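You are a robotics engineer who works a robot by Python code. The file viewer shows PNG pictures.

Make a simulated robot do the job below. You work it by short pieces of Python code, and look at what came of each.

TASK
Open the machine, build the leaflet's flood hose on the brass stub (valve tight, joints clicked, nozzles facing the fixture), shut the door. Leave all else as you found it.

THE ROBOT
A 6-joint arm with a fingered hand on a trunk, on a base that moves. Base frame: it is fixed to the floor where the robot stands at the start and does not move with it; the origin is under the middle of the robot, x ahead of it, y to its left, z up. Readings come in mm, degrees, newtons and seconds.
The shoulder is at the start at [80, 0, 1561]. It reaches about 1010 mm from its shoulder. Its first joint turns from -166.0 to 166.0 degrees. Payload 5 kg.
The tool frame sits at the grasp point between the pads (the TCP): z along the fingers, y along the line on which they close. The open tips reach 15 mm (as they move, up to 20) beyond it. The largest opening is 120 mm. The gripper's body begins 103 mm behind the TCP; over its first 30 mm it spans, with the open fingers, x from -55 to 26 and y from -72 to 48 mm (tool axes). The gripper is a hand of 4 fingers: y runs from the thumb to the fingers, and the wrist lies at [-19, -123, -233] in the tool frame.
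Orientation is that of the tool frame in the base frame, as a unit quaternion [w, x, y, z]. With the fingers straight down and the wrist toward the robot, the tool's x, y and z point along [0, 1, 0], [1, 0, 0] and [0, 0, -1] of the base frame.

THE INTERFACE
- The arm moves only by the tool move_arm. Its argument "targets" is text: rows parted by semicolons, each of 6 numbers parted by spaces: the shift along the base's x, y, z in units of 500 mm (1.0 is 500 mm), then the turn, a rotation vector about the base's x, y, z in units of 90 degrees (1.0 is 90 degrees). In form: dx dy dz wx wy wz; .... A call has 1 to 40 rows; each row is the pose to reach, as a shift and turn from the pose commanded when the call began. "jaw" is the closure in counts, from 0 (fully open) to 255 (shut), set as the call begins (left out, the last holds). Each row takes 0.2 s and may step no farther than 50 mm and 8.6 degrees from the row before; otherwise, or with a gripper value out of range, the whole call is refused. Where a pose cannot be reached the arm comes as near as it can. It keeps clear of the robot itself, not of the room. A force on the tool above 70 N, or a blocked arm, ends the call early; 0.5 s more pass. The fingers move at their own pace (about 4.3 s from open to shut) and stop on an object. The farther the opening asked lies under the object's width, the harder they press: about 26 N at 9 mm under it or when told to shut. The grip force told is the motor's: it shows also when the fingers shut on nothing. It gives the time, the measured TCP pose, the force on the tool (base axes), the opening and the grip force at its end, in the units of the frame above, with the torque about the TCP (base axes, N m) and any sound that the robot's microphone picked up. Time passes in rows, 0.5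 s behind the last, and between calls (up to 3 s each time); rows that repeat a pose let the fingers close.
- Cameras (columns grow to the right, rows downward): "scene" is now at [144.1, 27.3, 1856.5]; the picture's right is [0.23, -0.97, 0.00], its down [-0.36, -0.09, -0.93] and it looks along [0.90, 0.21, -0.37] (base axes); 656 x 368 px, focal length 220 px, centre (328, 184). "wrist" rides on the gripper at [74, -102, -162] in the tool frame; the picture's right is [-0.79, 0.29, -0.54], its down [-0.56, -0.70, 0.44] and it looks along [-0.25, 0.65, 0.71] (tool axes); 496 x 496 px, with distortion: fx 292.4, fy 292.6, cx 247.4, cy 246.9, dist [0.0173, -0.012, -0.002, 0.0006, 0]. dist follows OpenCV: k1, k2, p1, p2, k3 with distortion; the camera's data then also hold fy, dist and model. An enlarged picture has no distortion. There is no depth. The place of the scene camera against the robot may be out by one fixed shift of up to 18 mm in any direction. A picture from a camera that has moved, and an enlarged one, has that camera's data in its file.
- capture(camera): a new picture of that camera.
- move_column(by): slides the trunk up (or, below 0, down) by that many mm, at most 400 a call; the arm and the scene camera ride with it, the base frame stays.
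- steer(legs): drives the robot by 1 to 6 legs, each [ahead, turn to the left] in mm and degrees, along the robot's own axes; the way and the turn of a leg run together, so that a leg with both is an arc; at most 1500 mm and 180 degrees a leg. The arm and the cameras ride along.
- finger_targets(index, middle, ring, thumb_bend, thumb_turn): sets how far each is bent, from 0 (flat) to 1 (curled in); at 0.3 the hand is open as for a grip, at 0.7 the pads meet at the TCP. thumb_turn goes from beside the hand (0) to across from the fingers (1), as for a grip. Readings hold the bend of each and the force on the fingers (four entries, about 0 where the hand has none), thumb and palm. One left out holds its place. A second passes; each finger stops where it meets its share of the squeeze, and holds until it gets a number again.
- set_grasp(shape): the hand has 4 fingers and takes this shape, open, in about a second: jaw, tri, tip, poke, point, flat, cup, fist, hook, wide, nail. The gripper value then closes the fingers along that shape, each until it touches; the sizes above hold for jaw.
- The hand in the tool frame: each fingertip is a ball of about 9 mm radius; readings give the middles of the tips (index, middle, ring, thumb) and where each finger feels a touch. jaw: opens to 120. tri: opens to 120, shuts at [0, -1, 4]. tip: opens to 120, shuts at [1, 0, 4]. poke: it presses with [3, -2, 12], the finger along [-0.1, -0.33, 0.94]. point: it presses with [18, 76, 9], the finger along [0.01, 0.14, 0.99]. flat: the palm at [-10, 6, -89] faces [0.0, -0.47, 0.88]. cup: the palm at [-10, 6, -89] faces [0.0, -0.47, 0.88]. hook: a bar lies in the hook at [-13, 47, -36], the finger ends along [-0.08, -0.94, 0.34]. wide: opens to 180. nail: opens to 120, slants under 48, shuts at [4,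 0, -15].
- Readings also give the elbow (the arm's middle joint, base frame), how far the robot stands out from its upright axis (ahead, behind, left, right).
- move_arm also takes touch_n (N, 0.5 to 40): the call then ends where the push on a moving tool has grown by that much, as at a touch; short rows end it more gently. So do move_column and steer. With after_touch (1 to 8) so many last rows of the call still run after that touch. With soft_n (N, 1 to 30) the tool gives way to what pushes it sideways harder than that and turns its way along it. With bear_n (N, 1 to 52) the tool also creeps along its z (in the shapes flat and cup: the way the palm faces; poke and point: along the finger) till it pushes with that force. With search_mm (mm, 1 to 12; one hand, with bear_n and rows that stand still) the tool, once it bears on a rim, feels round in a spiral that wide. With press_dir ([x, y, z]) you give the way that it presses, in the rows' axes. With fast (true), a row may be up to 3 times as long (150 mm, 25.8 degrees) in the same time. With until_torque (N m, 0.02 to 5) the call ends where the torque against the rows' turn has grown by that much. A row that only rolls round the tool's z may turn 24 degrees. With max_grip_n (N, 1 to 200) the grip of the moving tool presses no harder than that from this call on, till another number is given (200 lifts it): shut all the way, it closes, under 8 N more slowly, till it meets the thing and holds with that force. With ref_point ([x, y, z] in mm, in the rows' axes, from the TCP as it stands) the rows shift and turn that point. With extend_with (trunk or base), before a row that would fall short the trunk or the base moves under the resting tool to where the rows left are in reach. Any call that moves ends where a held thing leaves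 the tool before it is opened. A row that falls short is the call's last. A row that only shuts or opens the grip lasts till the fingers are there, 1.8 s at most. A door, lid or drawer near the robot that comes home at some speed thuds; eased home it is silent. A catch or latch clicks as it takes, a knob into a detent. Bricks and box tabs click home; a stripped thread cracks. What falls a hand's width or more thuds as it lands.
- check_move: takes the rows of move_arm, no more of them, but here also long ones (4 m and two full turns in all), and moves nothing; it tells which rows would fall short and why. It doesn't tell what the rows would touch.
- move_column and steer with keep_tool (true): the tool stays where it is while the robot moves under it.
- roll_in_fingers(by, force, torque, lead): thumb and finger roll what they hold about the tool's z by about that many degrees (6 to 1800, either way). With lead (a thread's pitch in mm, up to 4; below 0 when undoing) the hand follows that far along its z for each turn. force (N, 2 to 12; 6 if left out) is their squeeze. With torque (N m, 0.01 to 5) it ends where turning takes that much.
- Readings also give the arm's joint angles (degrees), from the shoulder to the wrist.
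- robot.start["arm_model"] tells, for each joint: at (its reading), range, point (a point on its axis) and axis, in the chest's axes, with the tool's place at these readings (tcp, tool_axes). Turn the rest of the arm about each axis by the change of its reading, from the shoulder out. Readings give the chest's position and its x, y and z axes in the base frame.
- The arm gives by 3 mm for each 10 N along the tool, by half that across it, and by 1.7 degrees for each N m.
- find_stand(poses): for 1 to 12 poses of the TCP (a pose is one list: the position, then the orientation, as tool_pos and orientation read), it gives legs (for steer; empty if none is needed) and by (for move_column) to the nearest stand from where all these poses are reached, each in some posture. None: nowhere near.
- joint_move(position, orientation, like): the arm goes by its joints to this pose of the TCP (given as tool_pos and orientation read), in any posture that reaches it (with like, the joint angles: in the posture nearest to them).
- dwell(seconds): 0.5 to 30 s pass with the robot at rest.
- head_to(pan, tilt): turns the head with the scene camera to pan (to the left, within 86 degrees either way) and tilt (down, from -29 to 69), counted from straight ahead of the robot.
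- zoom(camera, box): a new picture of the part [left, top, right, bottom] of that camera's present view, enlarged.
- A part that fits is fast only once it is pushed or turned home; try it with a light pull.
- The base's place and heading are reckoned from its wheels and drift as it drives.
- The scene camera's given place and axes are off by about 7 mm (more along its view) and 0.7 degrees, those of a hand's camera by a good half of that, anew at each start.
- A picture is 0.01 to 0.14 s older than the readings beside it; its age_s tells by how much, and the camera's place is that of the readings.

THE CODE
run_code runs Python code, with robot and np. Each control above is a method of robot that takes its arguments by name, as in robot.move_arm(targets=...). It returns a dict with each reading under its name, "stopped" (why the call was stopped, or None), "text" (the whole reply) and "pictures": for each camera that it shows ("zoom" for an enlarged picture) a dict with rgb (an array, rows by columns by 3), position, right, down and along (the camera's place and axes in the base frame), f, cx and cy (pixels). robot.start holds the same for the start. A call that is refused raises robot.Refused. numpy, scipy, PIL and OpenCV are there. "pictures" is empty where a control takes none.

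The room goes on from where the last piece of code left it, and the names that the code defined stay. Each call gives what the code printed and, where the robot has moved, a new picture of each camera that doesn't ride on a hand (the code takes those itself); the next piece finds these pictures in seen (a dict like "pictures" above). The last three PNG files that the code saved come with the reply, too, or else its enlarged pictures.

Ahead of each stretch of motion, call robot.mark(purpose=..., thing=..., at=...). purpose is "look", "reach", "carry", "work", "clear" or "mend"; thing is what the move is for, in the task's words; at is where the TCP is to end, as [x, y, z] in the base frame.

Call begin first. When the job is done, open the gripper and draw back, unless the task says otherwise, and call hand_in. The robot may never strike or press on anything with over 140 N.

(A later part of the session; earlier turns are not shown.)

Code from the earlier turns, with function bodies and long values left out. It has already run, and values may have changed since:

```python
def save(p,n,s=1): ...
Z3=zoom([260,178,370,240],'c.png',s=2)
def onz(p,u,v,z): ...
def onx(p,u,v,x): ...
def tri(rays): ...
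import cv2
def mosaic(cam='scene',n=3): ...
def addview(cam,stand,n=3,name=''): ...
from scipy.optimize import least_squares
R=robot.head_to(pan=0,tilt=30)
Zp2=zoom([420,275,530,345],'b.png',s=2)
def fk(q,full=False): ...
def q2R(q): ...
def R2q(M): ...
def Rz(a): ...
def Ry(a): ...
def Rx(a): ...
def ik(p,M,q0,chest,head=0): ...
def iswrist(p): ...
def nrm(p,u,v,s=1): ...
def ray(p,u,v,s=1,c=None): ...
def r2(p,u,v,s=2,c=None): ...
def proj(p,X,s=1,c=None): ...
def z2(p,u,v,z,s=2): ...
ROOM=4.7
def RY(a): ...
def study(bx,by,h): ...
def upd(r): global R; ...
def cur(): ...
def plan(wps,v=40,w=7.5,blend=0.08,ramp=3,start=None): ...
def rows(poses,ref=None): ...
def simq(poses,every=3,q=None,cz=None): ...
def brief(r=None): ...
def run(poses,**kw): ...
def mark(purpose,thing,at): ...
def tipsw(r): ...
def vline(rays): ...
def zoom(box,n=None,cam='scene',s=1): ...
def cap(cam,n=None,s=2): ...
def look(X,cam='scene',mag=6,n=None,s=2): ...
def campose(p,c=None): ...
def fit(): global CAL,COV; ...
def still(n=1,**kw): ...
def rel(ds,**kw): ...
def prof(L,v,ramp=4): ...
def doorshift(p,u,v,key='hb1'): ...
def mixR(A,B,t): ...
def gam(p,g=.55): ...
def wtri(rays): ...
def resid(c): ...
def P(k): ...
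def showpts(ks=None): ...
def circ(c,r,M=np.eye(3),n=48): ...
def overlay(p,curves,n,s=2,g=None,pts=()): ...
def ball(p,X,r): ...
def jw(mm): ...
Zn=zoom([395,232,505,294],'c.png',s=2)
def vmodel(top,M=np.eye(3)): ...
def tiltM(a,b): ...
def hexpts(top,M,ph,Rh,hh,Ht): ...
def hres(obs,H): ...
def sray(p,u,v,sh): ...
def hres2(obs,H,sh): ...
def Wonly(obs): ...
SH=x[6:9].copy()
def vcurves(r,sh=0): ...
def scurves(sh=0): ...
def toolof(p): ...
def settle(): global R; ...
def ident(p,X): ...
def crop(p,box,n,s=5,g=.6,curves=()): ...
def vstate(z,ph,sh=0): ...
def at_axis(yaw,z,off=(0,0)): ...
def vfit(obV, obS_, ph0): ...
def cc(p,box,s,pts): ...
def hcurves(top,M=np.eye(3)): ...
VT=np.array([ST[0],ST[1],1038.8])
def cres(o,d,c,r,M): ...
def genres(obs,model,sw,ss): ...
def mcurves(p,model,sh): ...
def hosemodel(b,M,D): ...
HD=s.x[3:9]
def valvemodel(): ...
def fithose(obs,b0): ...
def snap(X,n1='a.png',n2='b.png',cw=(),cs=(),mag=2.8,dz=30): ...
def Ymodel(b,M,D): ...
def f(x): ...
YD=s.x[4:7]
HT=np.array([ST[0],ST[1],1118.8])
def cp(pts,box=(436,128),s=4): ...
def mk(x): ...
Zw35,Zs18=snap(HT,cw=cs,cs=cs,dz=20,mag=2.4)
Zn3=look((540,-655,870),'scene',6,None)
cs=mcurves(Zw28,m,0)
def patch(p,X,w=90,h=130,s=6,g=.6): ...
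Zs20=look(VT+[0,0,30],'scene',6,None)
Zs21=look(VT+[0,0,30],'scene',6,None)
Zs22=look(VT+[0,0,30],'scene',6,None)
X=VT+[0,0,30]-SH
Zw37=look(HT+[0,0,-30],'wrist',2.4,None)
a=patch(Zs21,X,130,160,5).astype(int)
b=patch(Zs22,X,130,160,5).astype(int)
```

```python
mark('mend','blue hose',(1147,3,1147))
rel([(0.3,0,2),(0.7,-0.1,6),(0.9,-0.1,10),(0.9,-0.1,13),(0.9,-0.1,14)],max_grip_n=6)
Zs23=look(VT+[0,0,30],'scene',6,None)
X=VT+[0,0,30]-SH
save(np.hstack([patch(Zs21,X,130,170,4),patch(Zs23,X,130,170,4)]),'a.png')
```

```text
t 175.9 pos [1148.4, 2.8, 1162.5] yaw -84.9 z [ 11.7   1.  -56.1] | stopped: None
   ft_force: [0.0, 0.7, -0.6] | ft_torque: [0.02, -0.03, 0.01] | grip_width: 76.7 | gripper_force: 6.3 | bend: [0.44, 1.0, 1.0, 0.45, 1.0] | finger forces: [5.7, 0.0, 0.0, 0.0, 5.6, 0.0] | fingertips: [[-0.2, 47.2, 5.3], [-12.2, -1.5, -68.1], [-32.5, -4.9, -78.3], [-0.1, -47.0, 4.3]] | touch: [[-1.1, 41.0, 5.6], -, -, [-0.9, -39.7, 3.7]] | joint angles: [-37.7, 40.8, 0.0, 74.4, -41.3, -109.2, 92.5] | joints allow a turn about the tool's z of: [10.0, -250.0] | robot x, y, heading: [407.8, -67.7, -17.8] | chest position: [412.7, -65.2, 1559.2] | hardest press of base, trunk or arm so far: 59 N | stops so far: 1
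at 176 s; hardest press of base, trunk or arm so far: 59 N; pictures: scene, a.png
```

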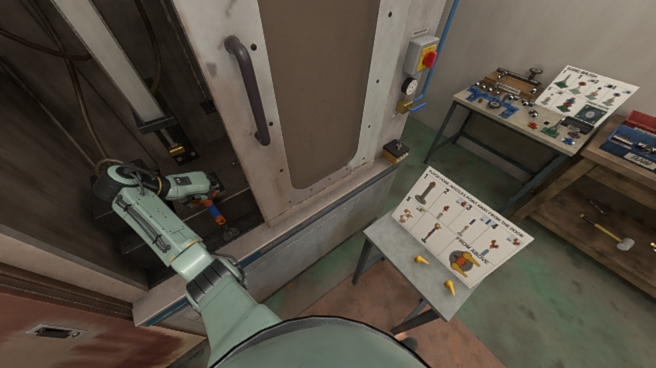

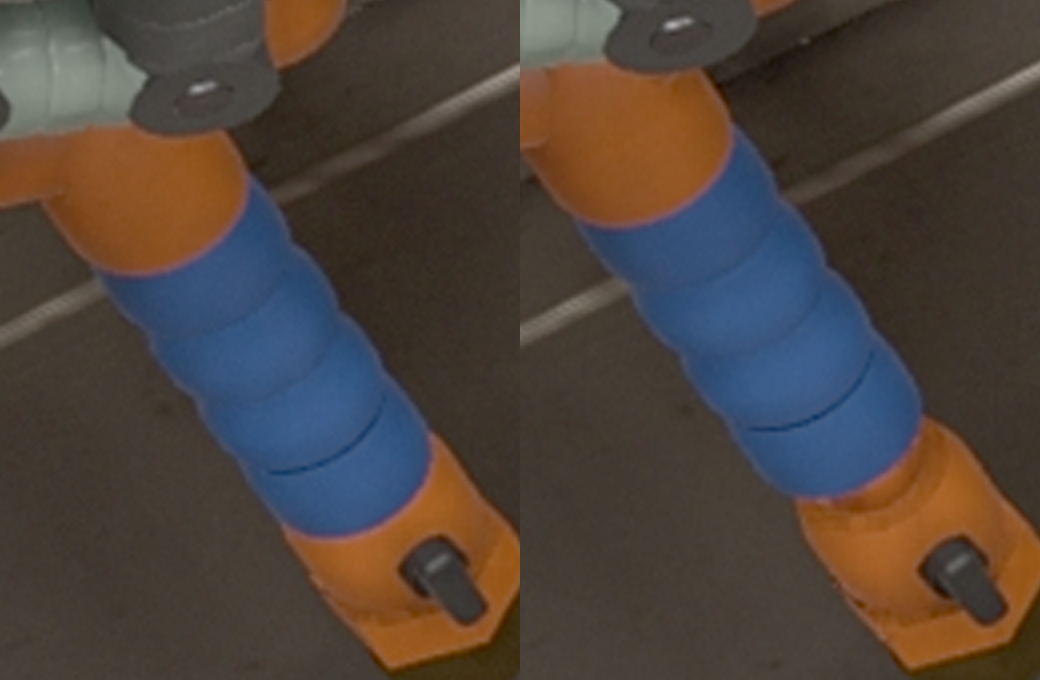

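```python
rel([(0,0,-2),(0,0,-4)]+[(0,0,-5)]*9,bear_n=4.5,press_dir=[0,0,-1])
r=upd(robot.dwell(seconds=0.8));brief()
Zs24=look(VT+[0,0,30],'scene',6,None)
save(np.hstack([patch(Zs21,X,130,170,4),patch(Zs24,X,130,170,4)]),'a.png')
```

```text
t 178.4 pos [1147.4, 3.6, 1147.9] yaw -84.9 z [ 11.8   0.9 -56.1] | stopped: None
   ft_force: [0.1, -0.3, 4.6] | mean force: [0.1, -0.4, 2.57] | ft_torque: [-0.03, 0.02, 0.04] | grip_width: 76.2 | gripper_force: 6.3 | bend: [0.44, 1.0, 1.0, 0.45, 1.0] | finger forces: [5.6, 0.0, 0.0, 0.1, 5.3, 0.0] | fingertips: [[-0.2, 47.2, 5.3], [-12.2, -1.5, -68.1], [-32.5, -4.9, -78.3], [-0.1, -47.0, 4.3]] | touch: [[-0.4, 41.4, 5.0], -, -, [-1.6, -39.5, 2.7]] | joint angles: [-37.8, 40.1, 0.0, 73.1, -41.0, -107.7, 93.9] | joints allow a turn about the tool's z of: [20.0, -240.0] | robot x, y, heading: [407.8, -67.7, -17.8] | chest position: [412.0, -65.3, 1559.2] | heard: snap | hardest press of base, trunk or arm so far: 59 N | stops so far: 1
t 179.2 pos [1147.4, 3.7, 1147.9] yaw -84.8 z [ 11.8   0.9 -56.1] | stopped: None
   ft_force: [-0.6, -0.1, 2.9] | mean force: [0.26, 0.03, 3.24] | ft_torque: [-0.05, -0.02, 0.03] | grip_width: 76.2 | gripper_force: 6.1 | bend: [0.44, 1.0, 1.0, 0.45, 1.0] | finger forces: [5.4, 0.0, 0.0, 0.1, 5.0, 0.0] | fingertips: [[0.1, 48.4, 4.8], [-12.2, -1.5, -68.1], [-32.5, -4.9, -78.3], [-0.1, -47.0, 4.3]] | touch: [[-1.1, 40.8, 5.1], -, -, [-0.7, -38.5, 3.1]] | joint angles: [-37.8, 40.1, 0.0, 73.2, -41.0, -107.7, 93.8] | robot x, y, heading: [407.8, -67.7, -17.8] | chest position: [412.0, -65.3, 1559.2] | hardest press of base, trunk or arm so far: 59 N | stops so far: 1
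at 179 s; hardest press of base, trunk or arm so far: 59 N; pictures: scene, a.png
```

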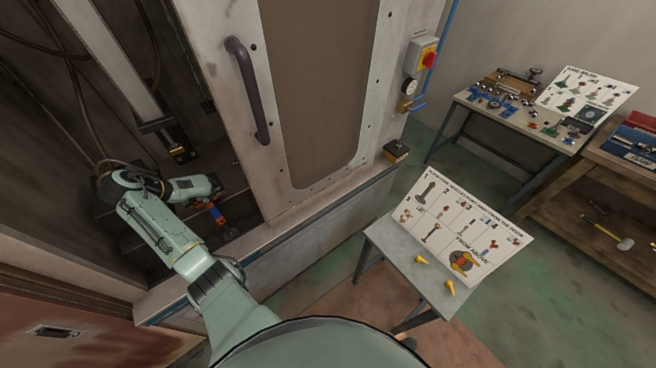

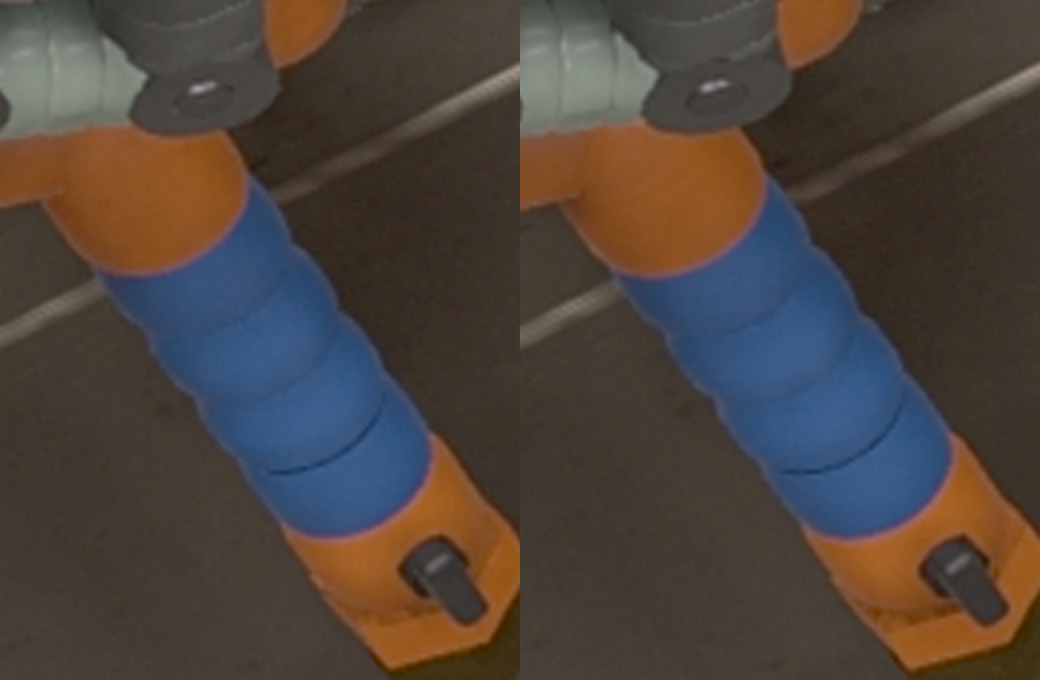

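```python
mark('clear','Y piece',(1147,3,1195))
still(1,jaw=jw(98))
Zs25=look(VT+[0,0,30],'scene',6,None)
a=patch(Zs24,X,130,170,4);b=patch(Zs25,X,130,170,4)
save(np.hstack([a,b,np.clip(128+2*(a.astype(int)-b),0,255).astype(np.uint8)]),'a.png')
# nozzle model from the stored pictures
def Nmodel(b,M,D):
    z=M[:,2];x=M[:,0]
    return {'nb':(b,D[0],M),'nd':(b+z*D[1],D[2]),'nt':b+z*D[3]+x*D[4]}
def cq(box,s,pts): return [(box[0]+u*2/s,box[1]+v*2/s) for u,v in pts]
A_=lambda pts:cq((380,100),4,pts);B_=lambda pts:cq((280,140),3,pts);C_=lambda pts:cq((520,260),5,pts)
NOB=[[[(Zn3,'nb',A_([(69,245),(92,302),(155,331)])),(Zn3,'nd',A_([(180,139),(230,160),(145,150)])),(Zn3,'nt',A_([(416,342)]))],
      [(Zn,'nb',B_([(54,128),(75,175),(128,197)])),(Zn,'nd',B_([(148,41),(190,60),(118,50)])),(Zn,'nt',B_([(338,203)]))],
      [(Z3,'nb',C_([(130,268),(85,252),(178,252)])),(Z3,'nd',C_([(128,66),(85,80),(165,78)])),(Z3,'nt',C_([(358,177)]))]],
     [[(Zn3,'nb',A_([(779,828),(810,900),(880,936)])),(Zn3,'nd',A_([(915,736),(980,768),(1005,825)]))],
      [(Zn,'nb',B_([(639,590),(665,648),(722,673)])),(Zn,'nd',B_([(750,510),(805,535),(829,585)])),(Zn,'nt',B_([(850,803)]))],
      [(Z3,'nb',C_([(822,521),(775,502),(756,475)])),(Z3,'nd',C_([(828,313),(785,328),(872,330)])),(Z3,'nt',C_([(953,574)]))]]]
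def f(x):
    out=[]
    for j in range(2):
        m=Nmodel(np.r_[x[3*j:3*j+2],853],Rz(x[3*j+2]),x[6:11])
        for i,ob in enumerate(NOB[j]):
            sh=x[11+3*i:14+3*i];out.append(genres(ob,m,sh,sh-SH))
    return np.r_[np.concatenate(out),x[11:]/.7,(x[6]-12.5)/.3]
s=least_squares(f,np.r_[608,-640,206,475,-668,153,12.5,27,10,27,45,np.zeros(9)]);print(s.x,s.cost)
N1=np.r_[s.x[0:2],853];N1a=s.x[2];N2=np.r_[s.x[3:5],853];N2a=s.x[5];ND=s.x[6:11]
def ncurves(p,b,M,sh=0):
    m=Nmodel(b,M,ND);return mcurves(p,m,sh)+[np.array([m['nd'][0],m['nt']])-sh,circ(m['nt']-sh,3.5,M[:,[1,2,0]])]
crop(Z3,[520,260,940,520],'c.png',5,g=1,curves=ncurves(Z3,N1,Rz(N1a))+ncurves(Z3,N2,Rz(N2a))+[circ(N1+[0,0,14],13.2)])
```

```text
t 181.6 pos [1148.2, 2.8, 1145.5] yaw -84.9 z [ 11.7   1.  -56.1] | stopped: None
   ft_force: [0.2, 0.6, 0.2] | mean force: [0.07, -0.14, 0.7] | ft_torque: [0.05, 0.02, -0.02] | grip_width: 98.2 | gripper_force: 0.0 | bend: [0.37, 0.93, 0.95, 0.37, 0.98] | finger forces: [0.0, 0.0, 0.0, 0.0, 0.0, 0.0] | fingertips: [[-0.2, 58.3, 5.4], [-12.0, -3.7, -56.3], [-32.7, -8.1, -66.0], [-0.2, -60.4, 4.1]] | joint angles: [-37.8, 39.9, 0.0, 73.2, -40.9, -107.7, 93.9] | joints allow a turn about the tool's z of: [20.0, -240.0] | robot x, y, heading: [407.8, -67.7, -17.8] | chest position: [412.6, -65.1, 1559.2] | hardest press of base, trunk or arm so far: 59 N | stops so far: 1
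[ 612.6 -639.1  208.4  477.2 -666.6  155.2   12.5   25.2   11.6   18.2   42.3    0.1    0.4   -0.3   -0.1    0.4   -0.1   -0.    -0.8    0.3] 5.4003707119416005
at 182 s; hardest press of base, trunk or arm so far: 59 N; pictures: scene, a.png, c.png
```

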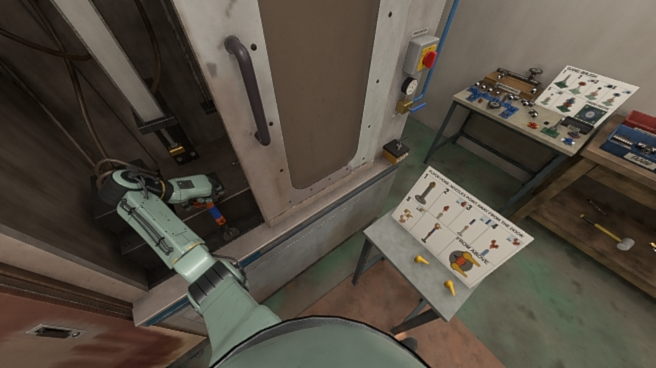

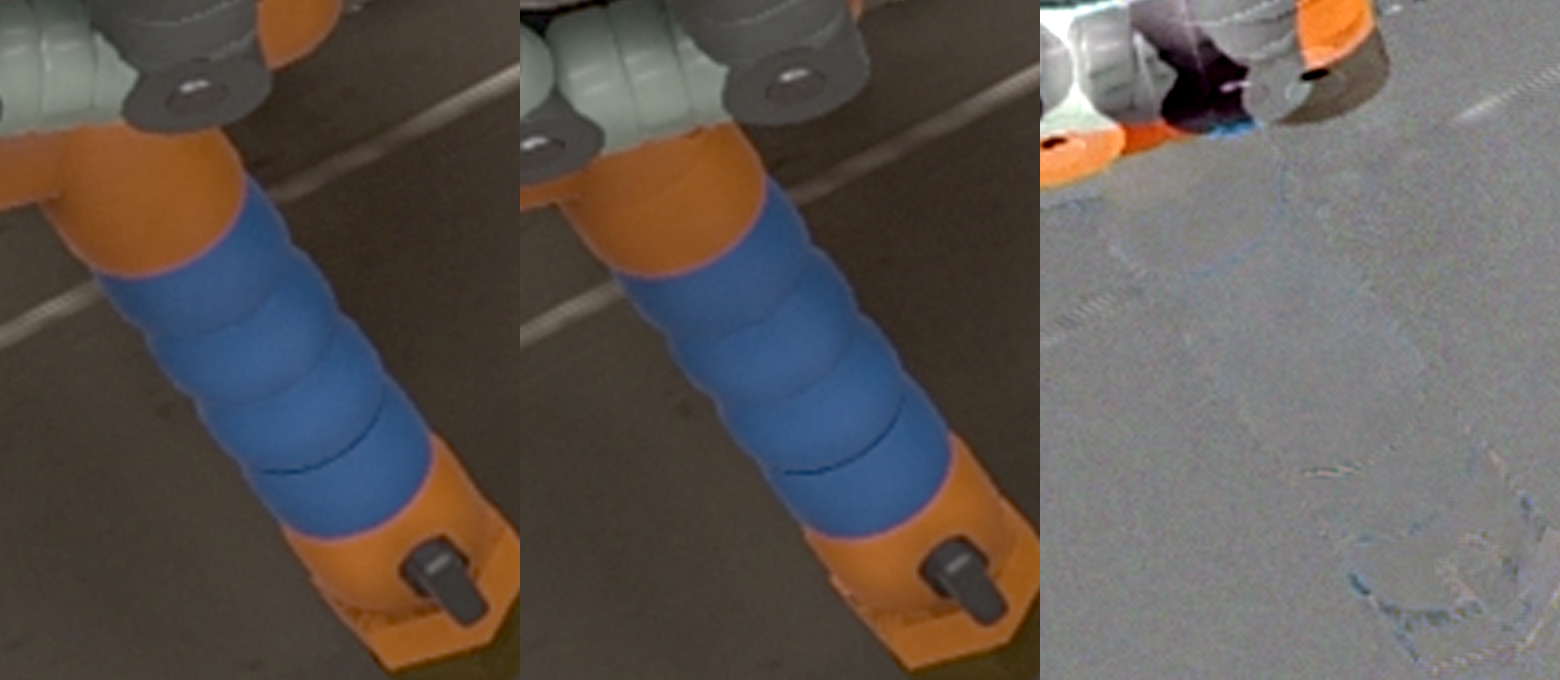

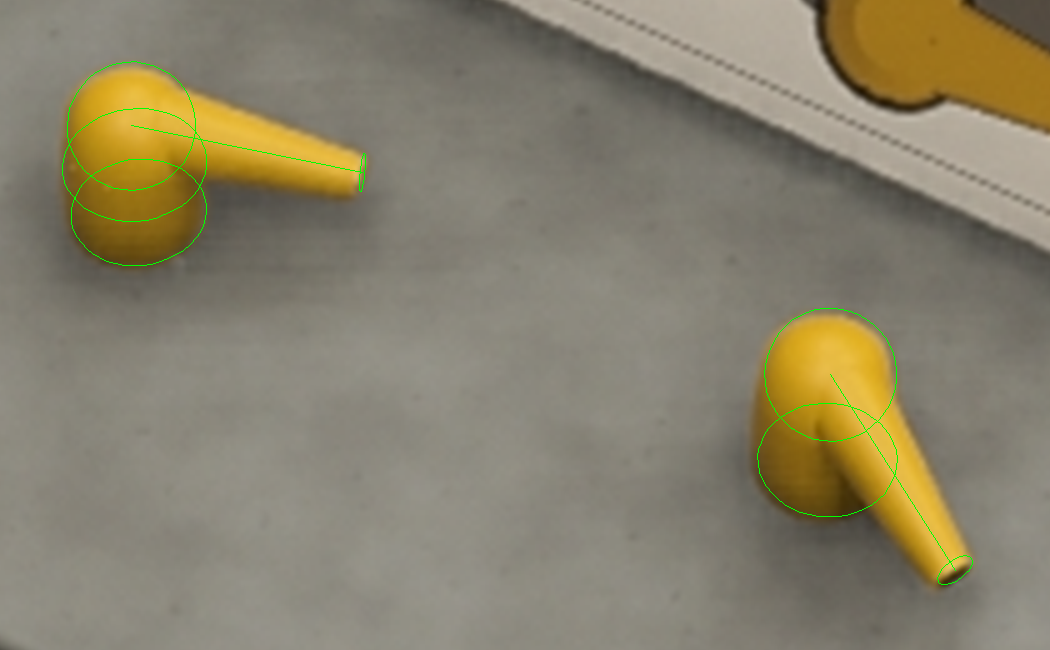

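```python
U_=Rz(ROOM)[:,0];W_=Rz(ROOM)[:,1]
YT=HT-[0,0,11.3]+[0,0,YD[1]];BR=YT-W_*YD[2];BL=YT+W_*YD[2];print(BR,BL)
PC=np.array([0,0.6,3.5]);GH=15.5
def ngrip(b,az,rho,tilt):
    M=RY(az+rho)@Ry(-tilt);return b+[0,0,GH]-M@PC,M
LC=P('lcorner');LT=np.array([849,-844,1119.]);Ln=np.cross(U_,LT-LC);Ln/=np.linalg.norm(Ln);Ln*=np.sign(Ln[1])
BODY=[((-19,-123,-233),68),((-19,-85,-183),48),((-15,-45,-130),48),((74,-102,-162),26),((0,-50,-50),18),((0,-55,-90),28),((-15,20,-95),45),((0,55,-45),14),((-33,40,-55),14),((0,35,0),11),((0,-35,0),11)]
def doord(X):
    u=(X-[1042,-142.7,0])@U_;w=(X-[1042,-142.7,0])@W_
    d1=np.hypot(max(-u,u-35,0),max(w,0));d2=np.hypot(max(-u+20,u-60,0),max(440-w,0))
    d3=np.linalg.norm([X[0]-997,X[1]+214,max(1400-X[2],0)])-13
    d4=np.hypot(max(-u-50,u-60,0),max(X[2]-935,0))
    return min(d1,d2,d3,d4)
def leafd(X):
    v=(LT-LC)-((LT-LC)@U_)*U_;L=np.linalg.norm(v);v/=L;e=X-LC
    return np.linalg.norm([e@Ln,max(e@U_,-440-e@U_,0),max(-e@v,e@v-L,0)])
def clear(poses,q=None,cz=None):
    q=np.array(R['joint angles']) if q is None else q;ch=np.array(R['chest position'],float)+[0,0,3.5];h=-18
    if cz: ch[2]=cz
    md=ml=999;worst=0;j6=0
    for p,M in poses:
        q,e=ik(p,M,q,ch,h);worst=max(worst,e);j6=max(j6,abs(q[5]));pts=fk(q,True)[2];E=ch+Rz(h)@pts[3];Wc=ch+Rz(h)@pts[5]
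        S=[(p+M@np.array(c),r) for c,r in BODY]+[(E+(Wc-E)*t,52) for t in (.25,.5,.75)]+[(E,70)]
        md=min(md,min(doord(X)-r for X,r in S));ml=min(ml,min(leafd(X)-r for X,r in S))
    return dict(q=q.round(1),err=round(worst,1),j6=round(j6),door=round(md),leaf=round(ml))
qt=np.array([40,15,0,80,-53,-76,15.]);qm=np.array([-19,32,0,113,25,-94,-76.])
for cz in (1427,1407):
  for nm,b,az,B,opts in (('n1',N1,N1a,BR,[(65,42),(60,42),(60,35),(65,48)]),('n2',N2,N2a,BL,[(80,45),(75,42),(70,38),(85,48)])):
    for rho,t in opts:
        print(cz,nm,rho,t,clear([ngrip(b,az,rho,t)],qt,cz),clear([ngrip(B-[0,0,11.3],ROOM,rho,t)],qm,cz))
```

```text
[1149.   -24.8 1163.3] [1144.5   30.7 1163.3]
1427 n1 65 42 {'q': array([ 40. ,  16.1,   0. ,  82.7, -50.3, -79.7,  14.7]), 'err': 0.0, 'j6': 80, 'door': 225, 'leaf': 26} {'q': array([-17.9,  32.8,   0. , 111.5,  22.4, -93.9, -72.3]), 'err': 0.0, 'j6': 94, 'door': 20, 'leaf': 588}
1427 n1 60 42 {'q': array([ 39.7,  18.6,   0. ,  79.1, -51.7, -83.1,  18.9]), 'err': 0.0, 'j6': 83, 'door': 217, 'leaf': 23} {'q': array([-19.8,  32.3,   0. , 112.5,  17. , -93. , -68.4]), 'err': 0.0, 'j6': 93, 'door': 34, 'leaf': 595}
1427 n1 60 35 {'q': array([ 42. ,  16.7,   0. ,  84.5, -45.4, -81.9,  18.2]), 'err': 0.0, 'j6': 82, 'door': 228, 'leaf': 26} {'q': array([-18.5,  36.1,   0. , 108.5,  20.2, -98.2, -64.7]), 'err': 0.0, 'j6': 98, 'door': 11, 'leaf': 595}
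1427 n1 65 48 {'q': array([ 38.1,  17.5,   0. ,  78. , -55.9, -80.5,  15.7]), 'err': 0.0, 'j6': 80, 'door': 206, 'leaf': 24} {'q': array([-18.7,  29.4,   0. , 114.5,  20.4, -88.7, -75.6]), 'err': 0.0, 'j6': 89, 'door': 38, 'leaf': 587}
1427 n2 80 45 {'q': array([ 53.8,  33.1,   0. ,  54.2, -55.3, -93.6,  36.8]), 'err': 0.0, 'j6': 94, 'door': 308, 'leaf': 3} {'q': array([-19.4,  32.9,   0. , 109.4,  32.2, -93.5, -82.2]), 'err': 0.0, 'j6': 94, 'door': 22, 'leaf': 594}
1427 n2 75 42 {'q': array([ 54.7,  34.6,   0. ,  52.9, -53.1, -95.5,  40.9]), 'err': 0.0, 'j6': 95, 'door': 318, 'leaf': 6} {'q': array([-20.9,  33.8,   0. , 109.4,  27.7, -94.7, -76.5]), 'err': 0.0, 'j6': 95, 'door': 31, 'leaf': 601}
1427 n2 70 38 {'q': array([ 55.8,  35.1,   0. ,  53.6, -50.4, -97.1,  45.1]), 'err': 0.0, 'j6': 97, 'door': 331, 'leaf': 10} {'q': array([-22.1,  35.3,   0. , 108.5,  24. , -96.7, -70.4]), 'err': 0.0, 'j6': 97, 'door': 37, 'leaf': 609}
1427 n2 85 48 {'q': array([ 52.8,  31.4,   0. ,  55.8, -57.6, -91.5,  32.8]), 'err': 0.0, 'j6': 91, 'door': 299, 'leaf': 1} {'q': array([-17.8,  32.1,   0. , 109. ,  37. , -92.5, -88.1]), 'err': 0.0, 'j6': 92, 'door': 11, 'leaf': 586}
1407 n1 65 42 {'q': array([ 40. ,  16.3,   0. ,  85.8, -49.9, -81.8,  12.1]), 'err': 0.0, 'j6': 82, 'door': 225, 'leaf': 26} {'q': array([-17.9,  34.9,   0. , 112. ,  22.5, -96.3, -71.3]), 'err': 0.0, 'j6': 96, 'door': 20, 'leaf': 583}
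1407 n1 60 42 {'q': array([ 39.7,  18.7,   0. ,  82.2, -51.5, -85.1,  16.3]), 'err': 0.0, 'j6': 85, 'door': 217, 'leaf': 23} {'q': array([-19.8,  34.5,   0. , 112.9,  17.1, -95.6, -67.6]), 'err': 0.0, 'j6': 96, 'door': 34, 'leaf': 591}
1407 n1 60 35 {'q': array([ 42. ,  17.1,   0. ,  87.4, -45.2, -84.2,  15.9]), 'err': 0.0, 'j6': 84, 'door': 228, 'leaf': 26} {'q': array([ -18.5,   38.2,    0. ,  108.8,   20.3, -100.5,  -63.8]), 'err': 0.0, 'j6': 101, 'door': 11, 'leaf': 590}
1407 n1 65 48 {'q': array([ 38.1,  17.5,   0. ,  81.3, -55.5, -82.3,  12.9]), 'err': 0.0, 'j6': 82, 'door': 206, 'leaf': 24} {'q': array([-18.7,  31.6,   0. , 115.1,  20.4, -91.4, -74.7]), 'err': 0.0, 'j6': 91, 'door': 38, 'leaf': 582}
1407 n2 80 45 {'q': array([ 53.8,  32.6,   0. ,  58.5, -55.5, -95.7,  33.7]), 'err': 0.0, 'j6': 96, 'door': 308, 'leaf': 3} {'q': array([-19.4,  34.9,   0. , 110. ,  32.3, -95.7, -80.8]), 'err': 0.0, 'j6': 96, 'door': 22, 'leaf': 589}
1407 n2 75 42 {'q': array([ 54.7,  34.1,   0. ,  57.2, -53.4, -97.7,  37.9]), 'err': 0.0, 'j6': 98, 'door': 318, 'leaf': 6} {'q': array([-20.9,  35.9,   0. , 109.9,  27.9, -97. , -75.3]), 'err': 0.0, 'j6': 97, 'door': 31, 'leaf': 597}
1407 n2 70 38 {'q': array([ 55.8,  34.7,   0. ,  57.7, -50.8, -99.4,  42.2]), 'err': 0.0, 'j6': 99, 'door': 331, 'leaf': 10} {'q': array([-22.1,  37.5,   0. , 108.9,  24.1, -99. , -69.4]), 'err': 0.0, 'j6': 99, 'door': 37, 'leaf': 605}
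1407 n2 85 48 {'q': array([ 52.8,  30.9,   0. ,  60. , -57.7, -93.5,  29.6]), 'err': 0.0, 'j6': 94, 'door': 299, 'leaf': 1} {'q': array([-17.8,  34.1,   0. , 109.6,  37.1, -94.6, -86.5]), 'err': 0.0, 'j6': 95, 'door': 11, 'leaf': 581}
at 182 s; hardest press of base, trunk or arm so far: 59 N; pictures: none, as the robot has not moved
```

```python
RHO1,T1=62,45
G1,MG1=ngrip(N1,N1a,RHO1,T1)
p0,M0=cur()
wps=[(p0-U_*55+[0,0,4],M0),((985,5,1105),RY(-75)@Ry(8)),((860,-330,1050),RY(-82)@Ry(-8)),(G1+[0,0,180],MG1)]
pl=plan(wps,blend=.03,ramp=4);print(len(pl),clear(pl));print([p.round() for p,_ in pl[:5]])
print(robot.check_move(targets=rows(pl))['text'])
```

```text
26 {'q': array([ 38.9,  18.7,   0. ,  85. , -53.3, -86.5,  11.8]), 'err': 3.1, 'j6': 115, 'door': 59, 'leaf': 113}
[array([1138.,    2., 1146.]), array([1118.,    1., 1146.]), array([1089.,   -0., 1144.]), array([1051.,    1., 1132.]), array([1014.,    1., 1117.])]
would fall short: row 6 (row 6: joint 5 at its end (1 is at the shoulder); short by 20.0 mm and 1.0 degrees; another posture of the arm reaches the last pose; with extend_with the robot looks for a place from which the rows are in reach)
fingertips at the last pose, as now bent (base frame): [[611.0, -696.0, 1047.0], [645.0, -634.0, 1099.0], [638.0, -630.0, 1121.0], [611.0, -579.0, 1048.0]]
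at 182 s; hardest press of base, trunk or arm so far: 59 N; pictures: scene
```

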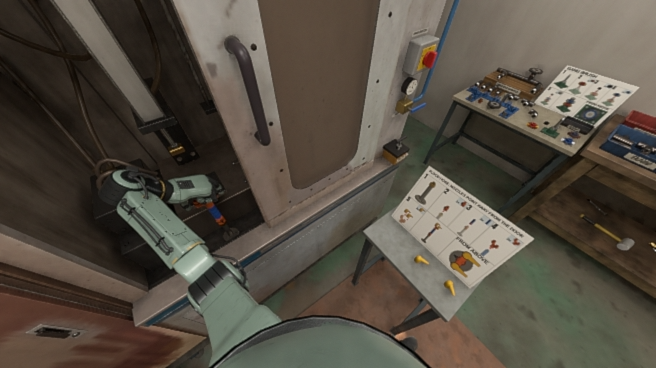

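```python
wps=[(p0-U_*50+[0,0,3],M0),((995,5,1072),RY(-70)@Ry(12)),((870,-330,1040),RY(-80)@Ry(-5)),(G1+[0,0,185],MG1)]
pl=plan(wps,blend=.025,ramp=4);c=clear(pl);print(len(pl),c)
t=robot.check_move(targets=rows(pl))['text'];print(t)
if t.startswith('every'):
    mark('reach','first nozzle',G1)
    run(pl)
    if not R['stopped']:
        Zs26=look(VT+[0,0,70],'scene',6,None)
        r=upd(robot.move_column(by=-135));brief()
        Zs27=look(VT+[0,0,70],'scene',6,None)
        m={**Ymodel(HT-[0,0,11.3],Rz(ROOM-180),YD),**hosemodel(HT-[0,0,HD[5]],np.eye(3),HD)}
        crop(Zs27,[436,128,876,608],'b.png',4,curves=mcurves(Zs27,m,SH))
        Zw38=look(N1+[0,0,30],'wrist',2,None)
        overlay(Zw38,ncurves(Zw38,N1,Rz(N1a))+[ball(Zw38,x,8.5) for x in tipsw(R)[[0,3]]],'a.png')
```

```text
27 {'q': array([ 38.9,  18.8,   0. ,  85.7, -53.3, -86.9,  11.1]), 'err': 0.0, 'j6': 112, 'door': 53, 'leaf': 115}
every row is in reach
fingertips at the last pose, as now bent (base frame): [[611.0, -696.0, 1052.0], [645.0, -634.0, 1104.0], [638.0, -630.0, 1126.0], [611.0, -579.0, 1053.0]]
t 187.6 pos [613.6, -639.1, 1054.3] yaw -89.6 z [-40.4  -0.2 -40.6] | stopped: None
   ft_force: [0.3, -0.1, 0.0] | ft_torque: [-0.01, 0.02, -0.01] | grip_width: 98.2 | gripper_force: 0.1 | bend: [0.37, 0.93, 0.95, 0.37, 0.98] | finger forces: [0.0, 0.1, 0.1, 0.1, 0.1, 0.0] | fingertips: [[-0.2, 58.3, 5.4], [-12.0, -3.7, -56.3], [-32.7, -8.1, -66.0], [-0.2, -60.4, 4.1]] | joint angles: [39.1, 18.7, 0.0, 85.9, -53.1, -86.8, 11.1] | joints allow a turn about the tool's z of: [70.0, -130.0] | robot x, y, heading: [407.8, -67.7, -17.8] | chest position: [412.3, -65.4, 1559.2] | hardest press of base, trunk or arm so far: 59 N | stops so far: 1
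t 189.8 pos [614.1, -638.2, 921.1] yaw -89.6 z [-40.3  -0.3 -40.8] | stopped: None
   ft_force: [0.1, 0.6, 0.3] | ft_torque: [-0.02, -0.01, -0.02] | grip_width: 98.2 | gripper_force: 0.1 | bend: [0.37, 0.93, 0.95, 0.37, 0.98] | finger forces: [0.1, 0.0, 0.1, 0.0, 0.1, 0.0] | fingertips: [[-0.2, 58.3, 5.4], [-12.0, -3.7, -56.3], [-32.7, -8.1, -66.0], [-0.2, -60.4, 4.1]] | joint angles: [39.1, 18.7, 0.0, 86.0, -53.1, -86.8, 11.1] | robot x, y, heading: [407.8, -67.7, -17.8] | chest position: [410.5, -65.0, 1424.0] | hardest press of base, trunk or arm so far: 59 N | stops so far: 1
at 190 s; hardest press of base, trunk or arm so far: 59 N; pictures: scene, b.png, a.png
```

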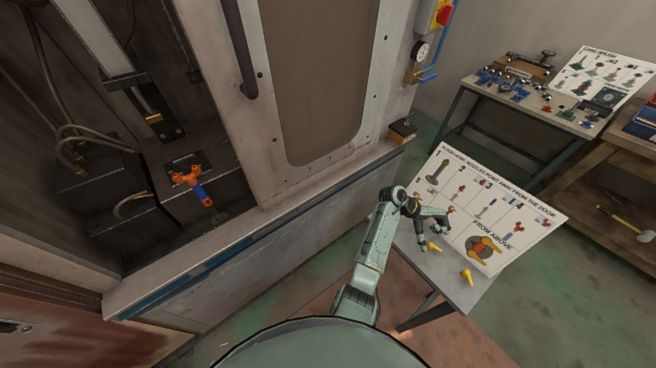

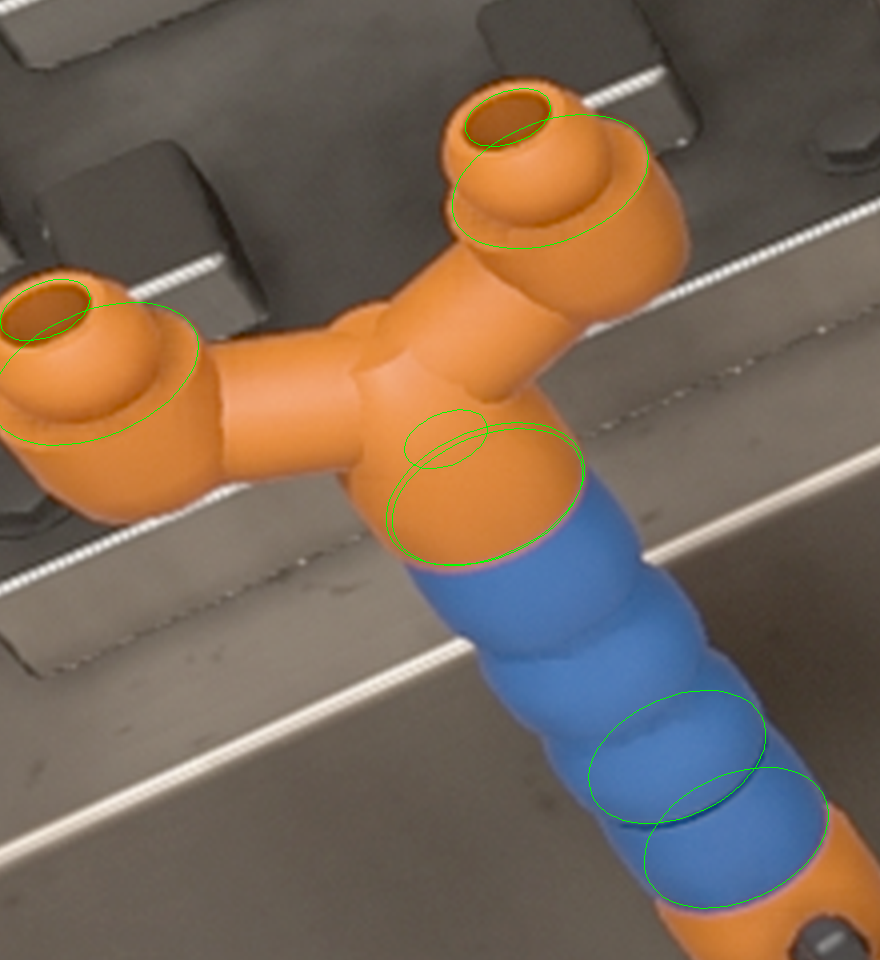

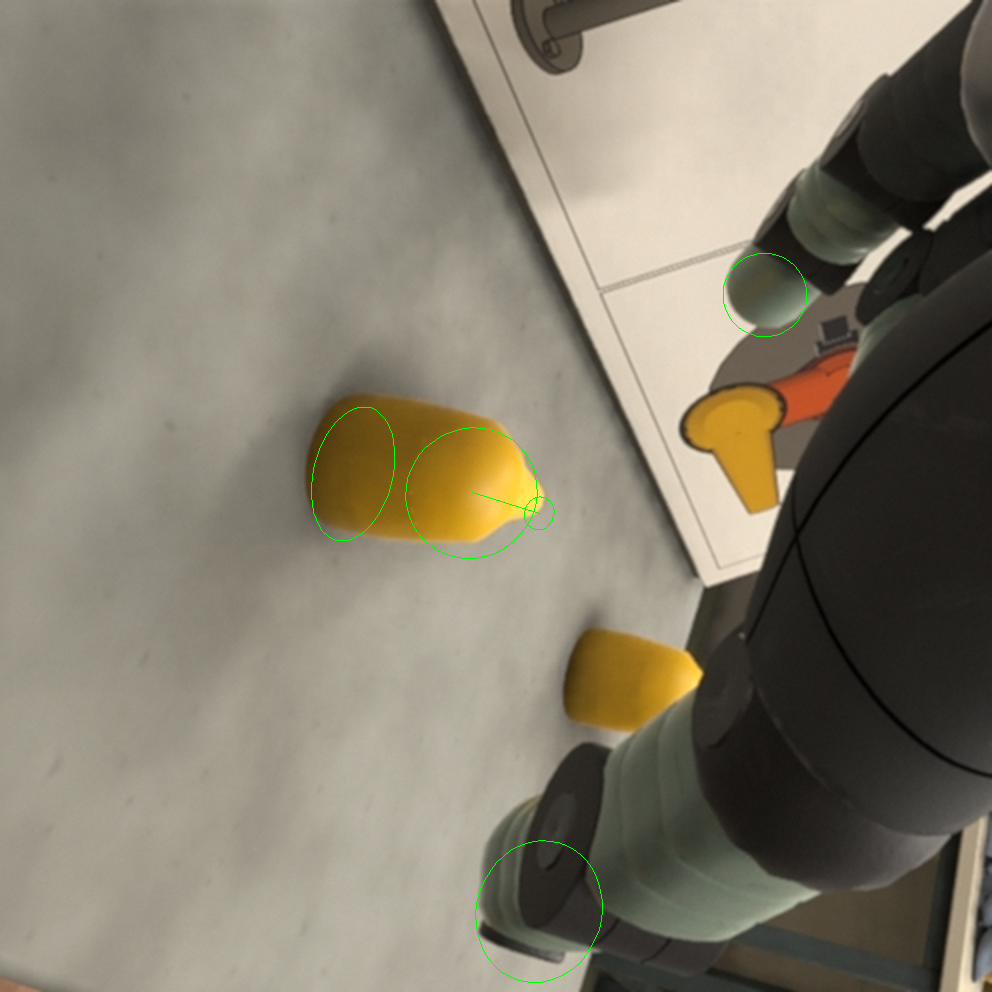

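```python
Zn4=look(N1+[-20,0,30],'scene',6,None);Zw39=look(N1+[0,0,18],'wrist',4,None)
def contour(p,X,rad,col='y',s=3):
    im=cv2.resize(p['rgb'],None,fx=s,fy=s,interpolation=cv2.INTER_CUBIC).astype(np.float32);im=cv2.GaussianBlur(im,(0,0),1.5)
    r,g,b=im[...,0],im[...,1],im[...,2]
    sat=(r-b)/(r+8);h=(g-b)/(r-b+1)
    m=(sat>.55)&((h>.52) if col=='y' else (h<.5))&(r>35)
    m=cv2.morphologyEx(m.astype(np.uint8),cv2.MORPH_OPEN,np.ones((5,5),np.uint8))
    cs,_=cv2.findContours(m,cv2.RETR_EXTERNAL,cv2.CHAIN_APPROX_NONE);uv=proj(p,X,s)[0]
    c=max(cs,key=lambda c:cv2.pointPolygonTest(c,(float(uv[0]),float(uv[1])),True))[:,0].astype(float)
    c=c[np.linspace(0,len(c)-1,70).astype(int)]
    return (c+.5)/s-.5
def hullsd(P2,pts):
    h=P2[cv2.convexHull(P2.astype(np.float32),returnPoints=False)[:,0]];e=np.roll(h,-1,0)-h
    n=np.c_[e[:,1],-e[:,0]];n/=np.linalg.norm(n,axis=1)[:,None]+1e-9
    if n[0]@(h.mean(0)-h[0])>0: n=-n
    return (pts@n.T-(n*h).sum(1)).max(1)
def nparts(b,M,D):
    z=M[:,2];x=M[:,0]
    body=np.vstack([circ(b+z*h,r,M,40) for h,r in ((0,D[0]),(D[1],D[2]),(D[3],D[4]),(D[5],D[6]))])
    a=b+z*D[7];t=b+z*D[8]+x*D[9];d=(t-a)/np.linalg.norm(t-a);A=np.array([M[:,1],np.cross(d,M[:,1]),d]).T
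    return body,np.vstack([circ(a+d*4,D[10],A,24),circ(t,D[11],A,24)])
def silres(p,pts,parts,sh):
    o,_=campose(p);sc=np.linalg.norm(parts[0].mean(0)-o)/p['f']
    return np.min([hullsd(proj(p,Q-sh),pts) for Q in parts],0)*sc
def silcurves(p,parts,sh):
    out=[]
    for Q in parts:
        i=cv2.convexHull(proj(p,Q-sh).astype(np.float32),returnPoints=False)[:,0];out.append((Q-sh)[np.r_[i,i[0]]])
    return out
D0=np.array([12.5,14,13,28,11,31,6.5,25,18.2,42.3,7,3.5])
VW=[Zw39,Zn4,Zn,Z3,Zp2]
CT=[contour(p,N1+[0,0,15],50) for p in VW]
def f(x):
    parts=nparts(x[:3],Rz(x[3]),x[4:16]);out=[(x[4:16]-D0)/np.r_[.15,3,.5,2,1,2,2,2,2,2,1,.5],[(x[2]-853)/1]]
    for i,(p,c) in enumerate(zip(VW,CT)):
        sh=x[16+3*i:19+3*i];out+=[silres(p,c,parts,sh)/(.4 if i==0 else 1.),sh/(.4 if i==0 else 1.3)]
    return np.concatenate(out)
s=least_squares(f,np.r_[N1,N1a,D0,np.zeros(15)],loss='soft_l1');print(s.x,s.cost)
N1n=s.x[:3];N1a=s.x[3];NP=s.x[4:16];parts=nparts(N1n,Rz(N1a),NP)
overlay(Zw39,silcurves(Zw39,parts,s.x[16:19]),'a.png')
overlay(Zn4,silcurves(Zn4,parts,s.x[19:22])+[ball(Zn4,x-s.x[19:22],8.5) for x in tipsw(R)[[0,3]]],'b.png')
```

```text
[ 614.5 -640.4  852.   209.    12.2   12.6   12.6   28.1   10.9   31.1    6.5   27.2   16.1   41.5    8.1    3.8   -0.5   -0.1    0.     1.9    0.8    0.3
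    1.6    0.3   -0.1    0.4   -0.5    0.9    1.1    0.2    0.2] 53.61168046901244
at 190 s; hardest press of base, trunk or arm so far: 59 N; pictures: a.png, b.png
```

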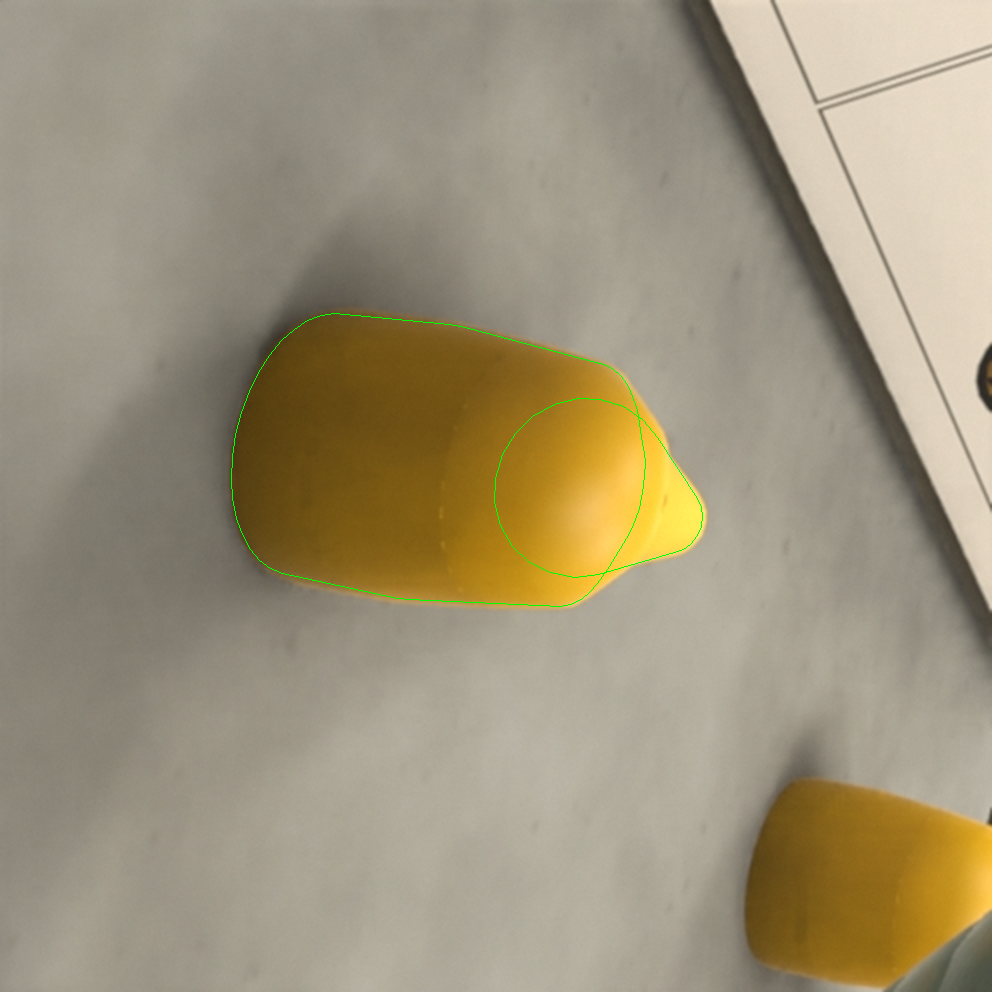

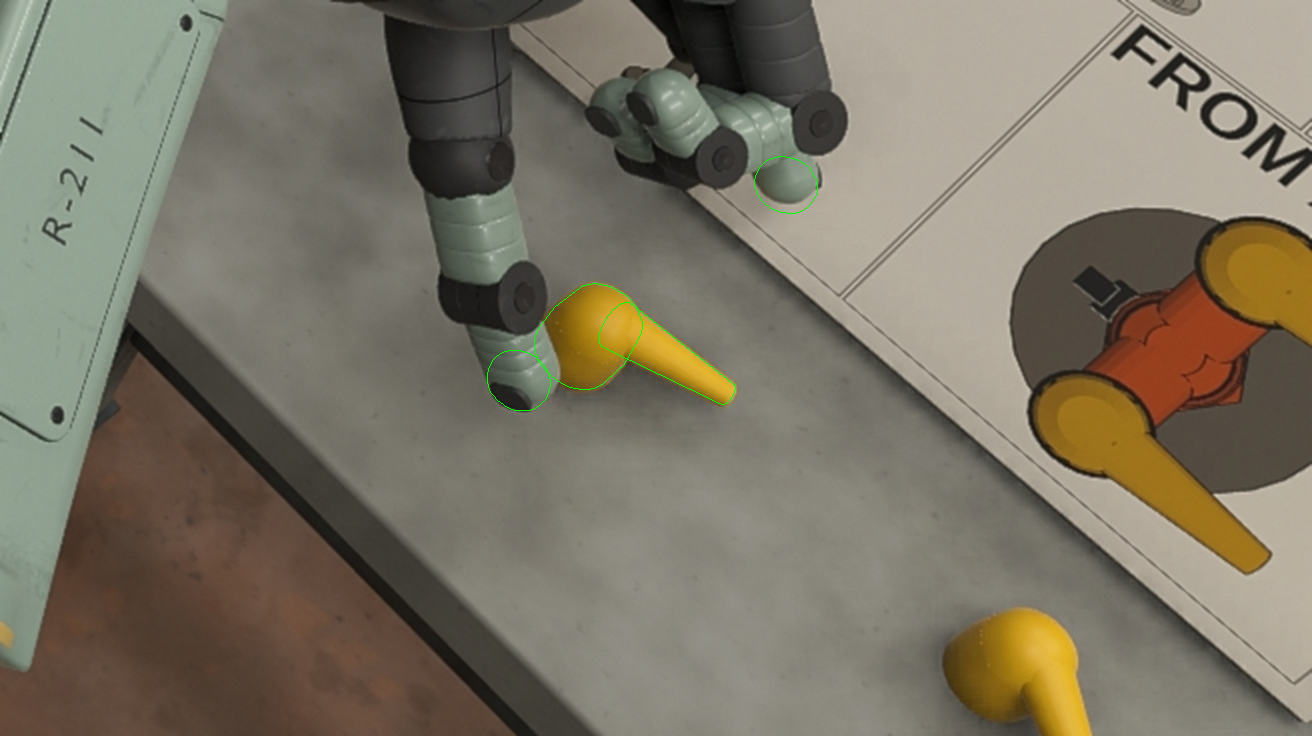

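```python
N1=N1n+[0.3,0,0];GH=15.0;PC=np.array([0,1.0,3.8])
G1,MG1=ngrip(N1,N1a,RHO1,T1)
run(plan([(G1,MG1)],v=7),jaw=jw(44))
Zn5=look(N1+[-20,0,30],'scene',6,None);Zw40=look(N1+[0,0,18],'wrist',3,None)
parts=nparts(N1,Rz(N1a),NP)
overlay(Zw40,silcurves(Zw40,parts,0)+[ball(Zw40,x,8.5) for x in tipsw(R)[[0,3]]],'a.png')
sh=np.array([1.9,.8,.3]);crop(Zn5,[400,150,850,520],'b.png',4,g=1,curves=silcurves(Zn5,parts,sh)+[ball(Zn5,x-sh,8.5) for x in tipsw(R)[[0,3]]])
print(G1,tipsw(R)[[0,3]],ident(Zw40,N1+[0,0,GH]))
```

```text
t 192.8 pos [615.9, -638.4, 868.0] yaw -89.0 z [-40.7  -0.5 -40.3] | stopped: None
   ft_force: [0.0, 0.1, 0.2] | ft_torque: [0.01, 0.02, 0.01] | grip_width: 43.3 | gripper_force: 0.1 | bend: [0.55, 0.93, 0.95, 0.56, 1.0] | finger forces: [0.0, 0.0, 0.1, 0.0, 0.0, 0.0] | fingertips: [[-0.2, 31.7, 4.9], [-11.3, -3.7, -56.1], [-33.2, -8.6, -65.2], [0.3, -32.0, 4.0]] | joint angles: [38.7, 18.3, 0.0, 77.6, -54.0, -81.7, 17.6] | joints allow a turn about the tool's z of: [60.0, -120.0] | robot x, y, heading: [407.8, -67.7, -17.8] | chest position: [410.6, -65.1, 1424.0] | hardest press of base, trunk or arm so far: 59 N | stops so far: 1
[ 617.4 -639.4  869.7] [[ 612.8 -670.1  864.5]
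 [ 612.7 -606.4  865.1]] [0.5 1.6 1.1]
at 193 s; hardest press of base, trunk or arm so far: 59 N; pictures: scene, a.png, b.png
```

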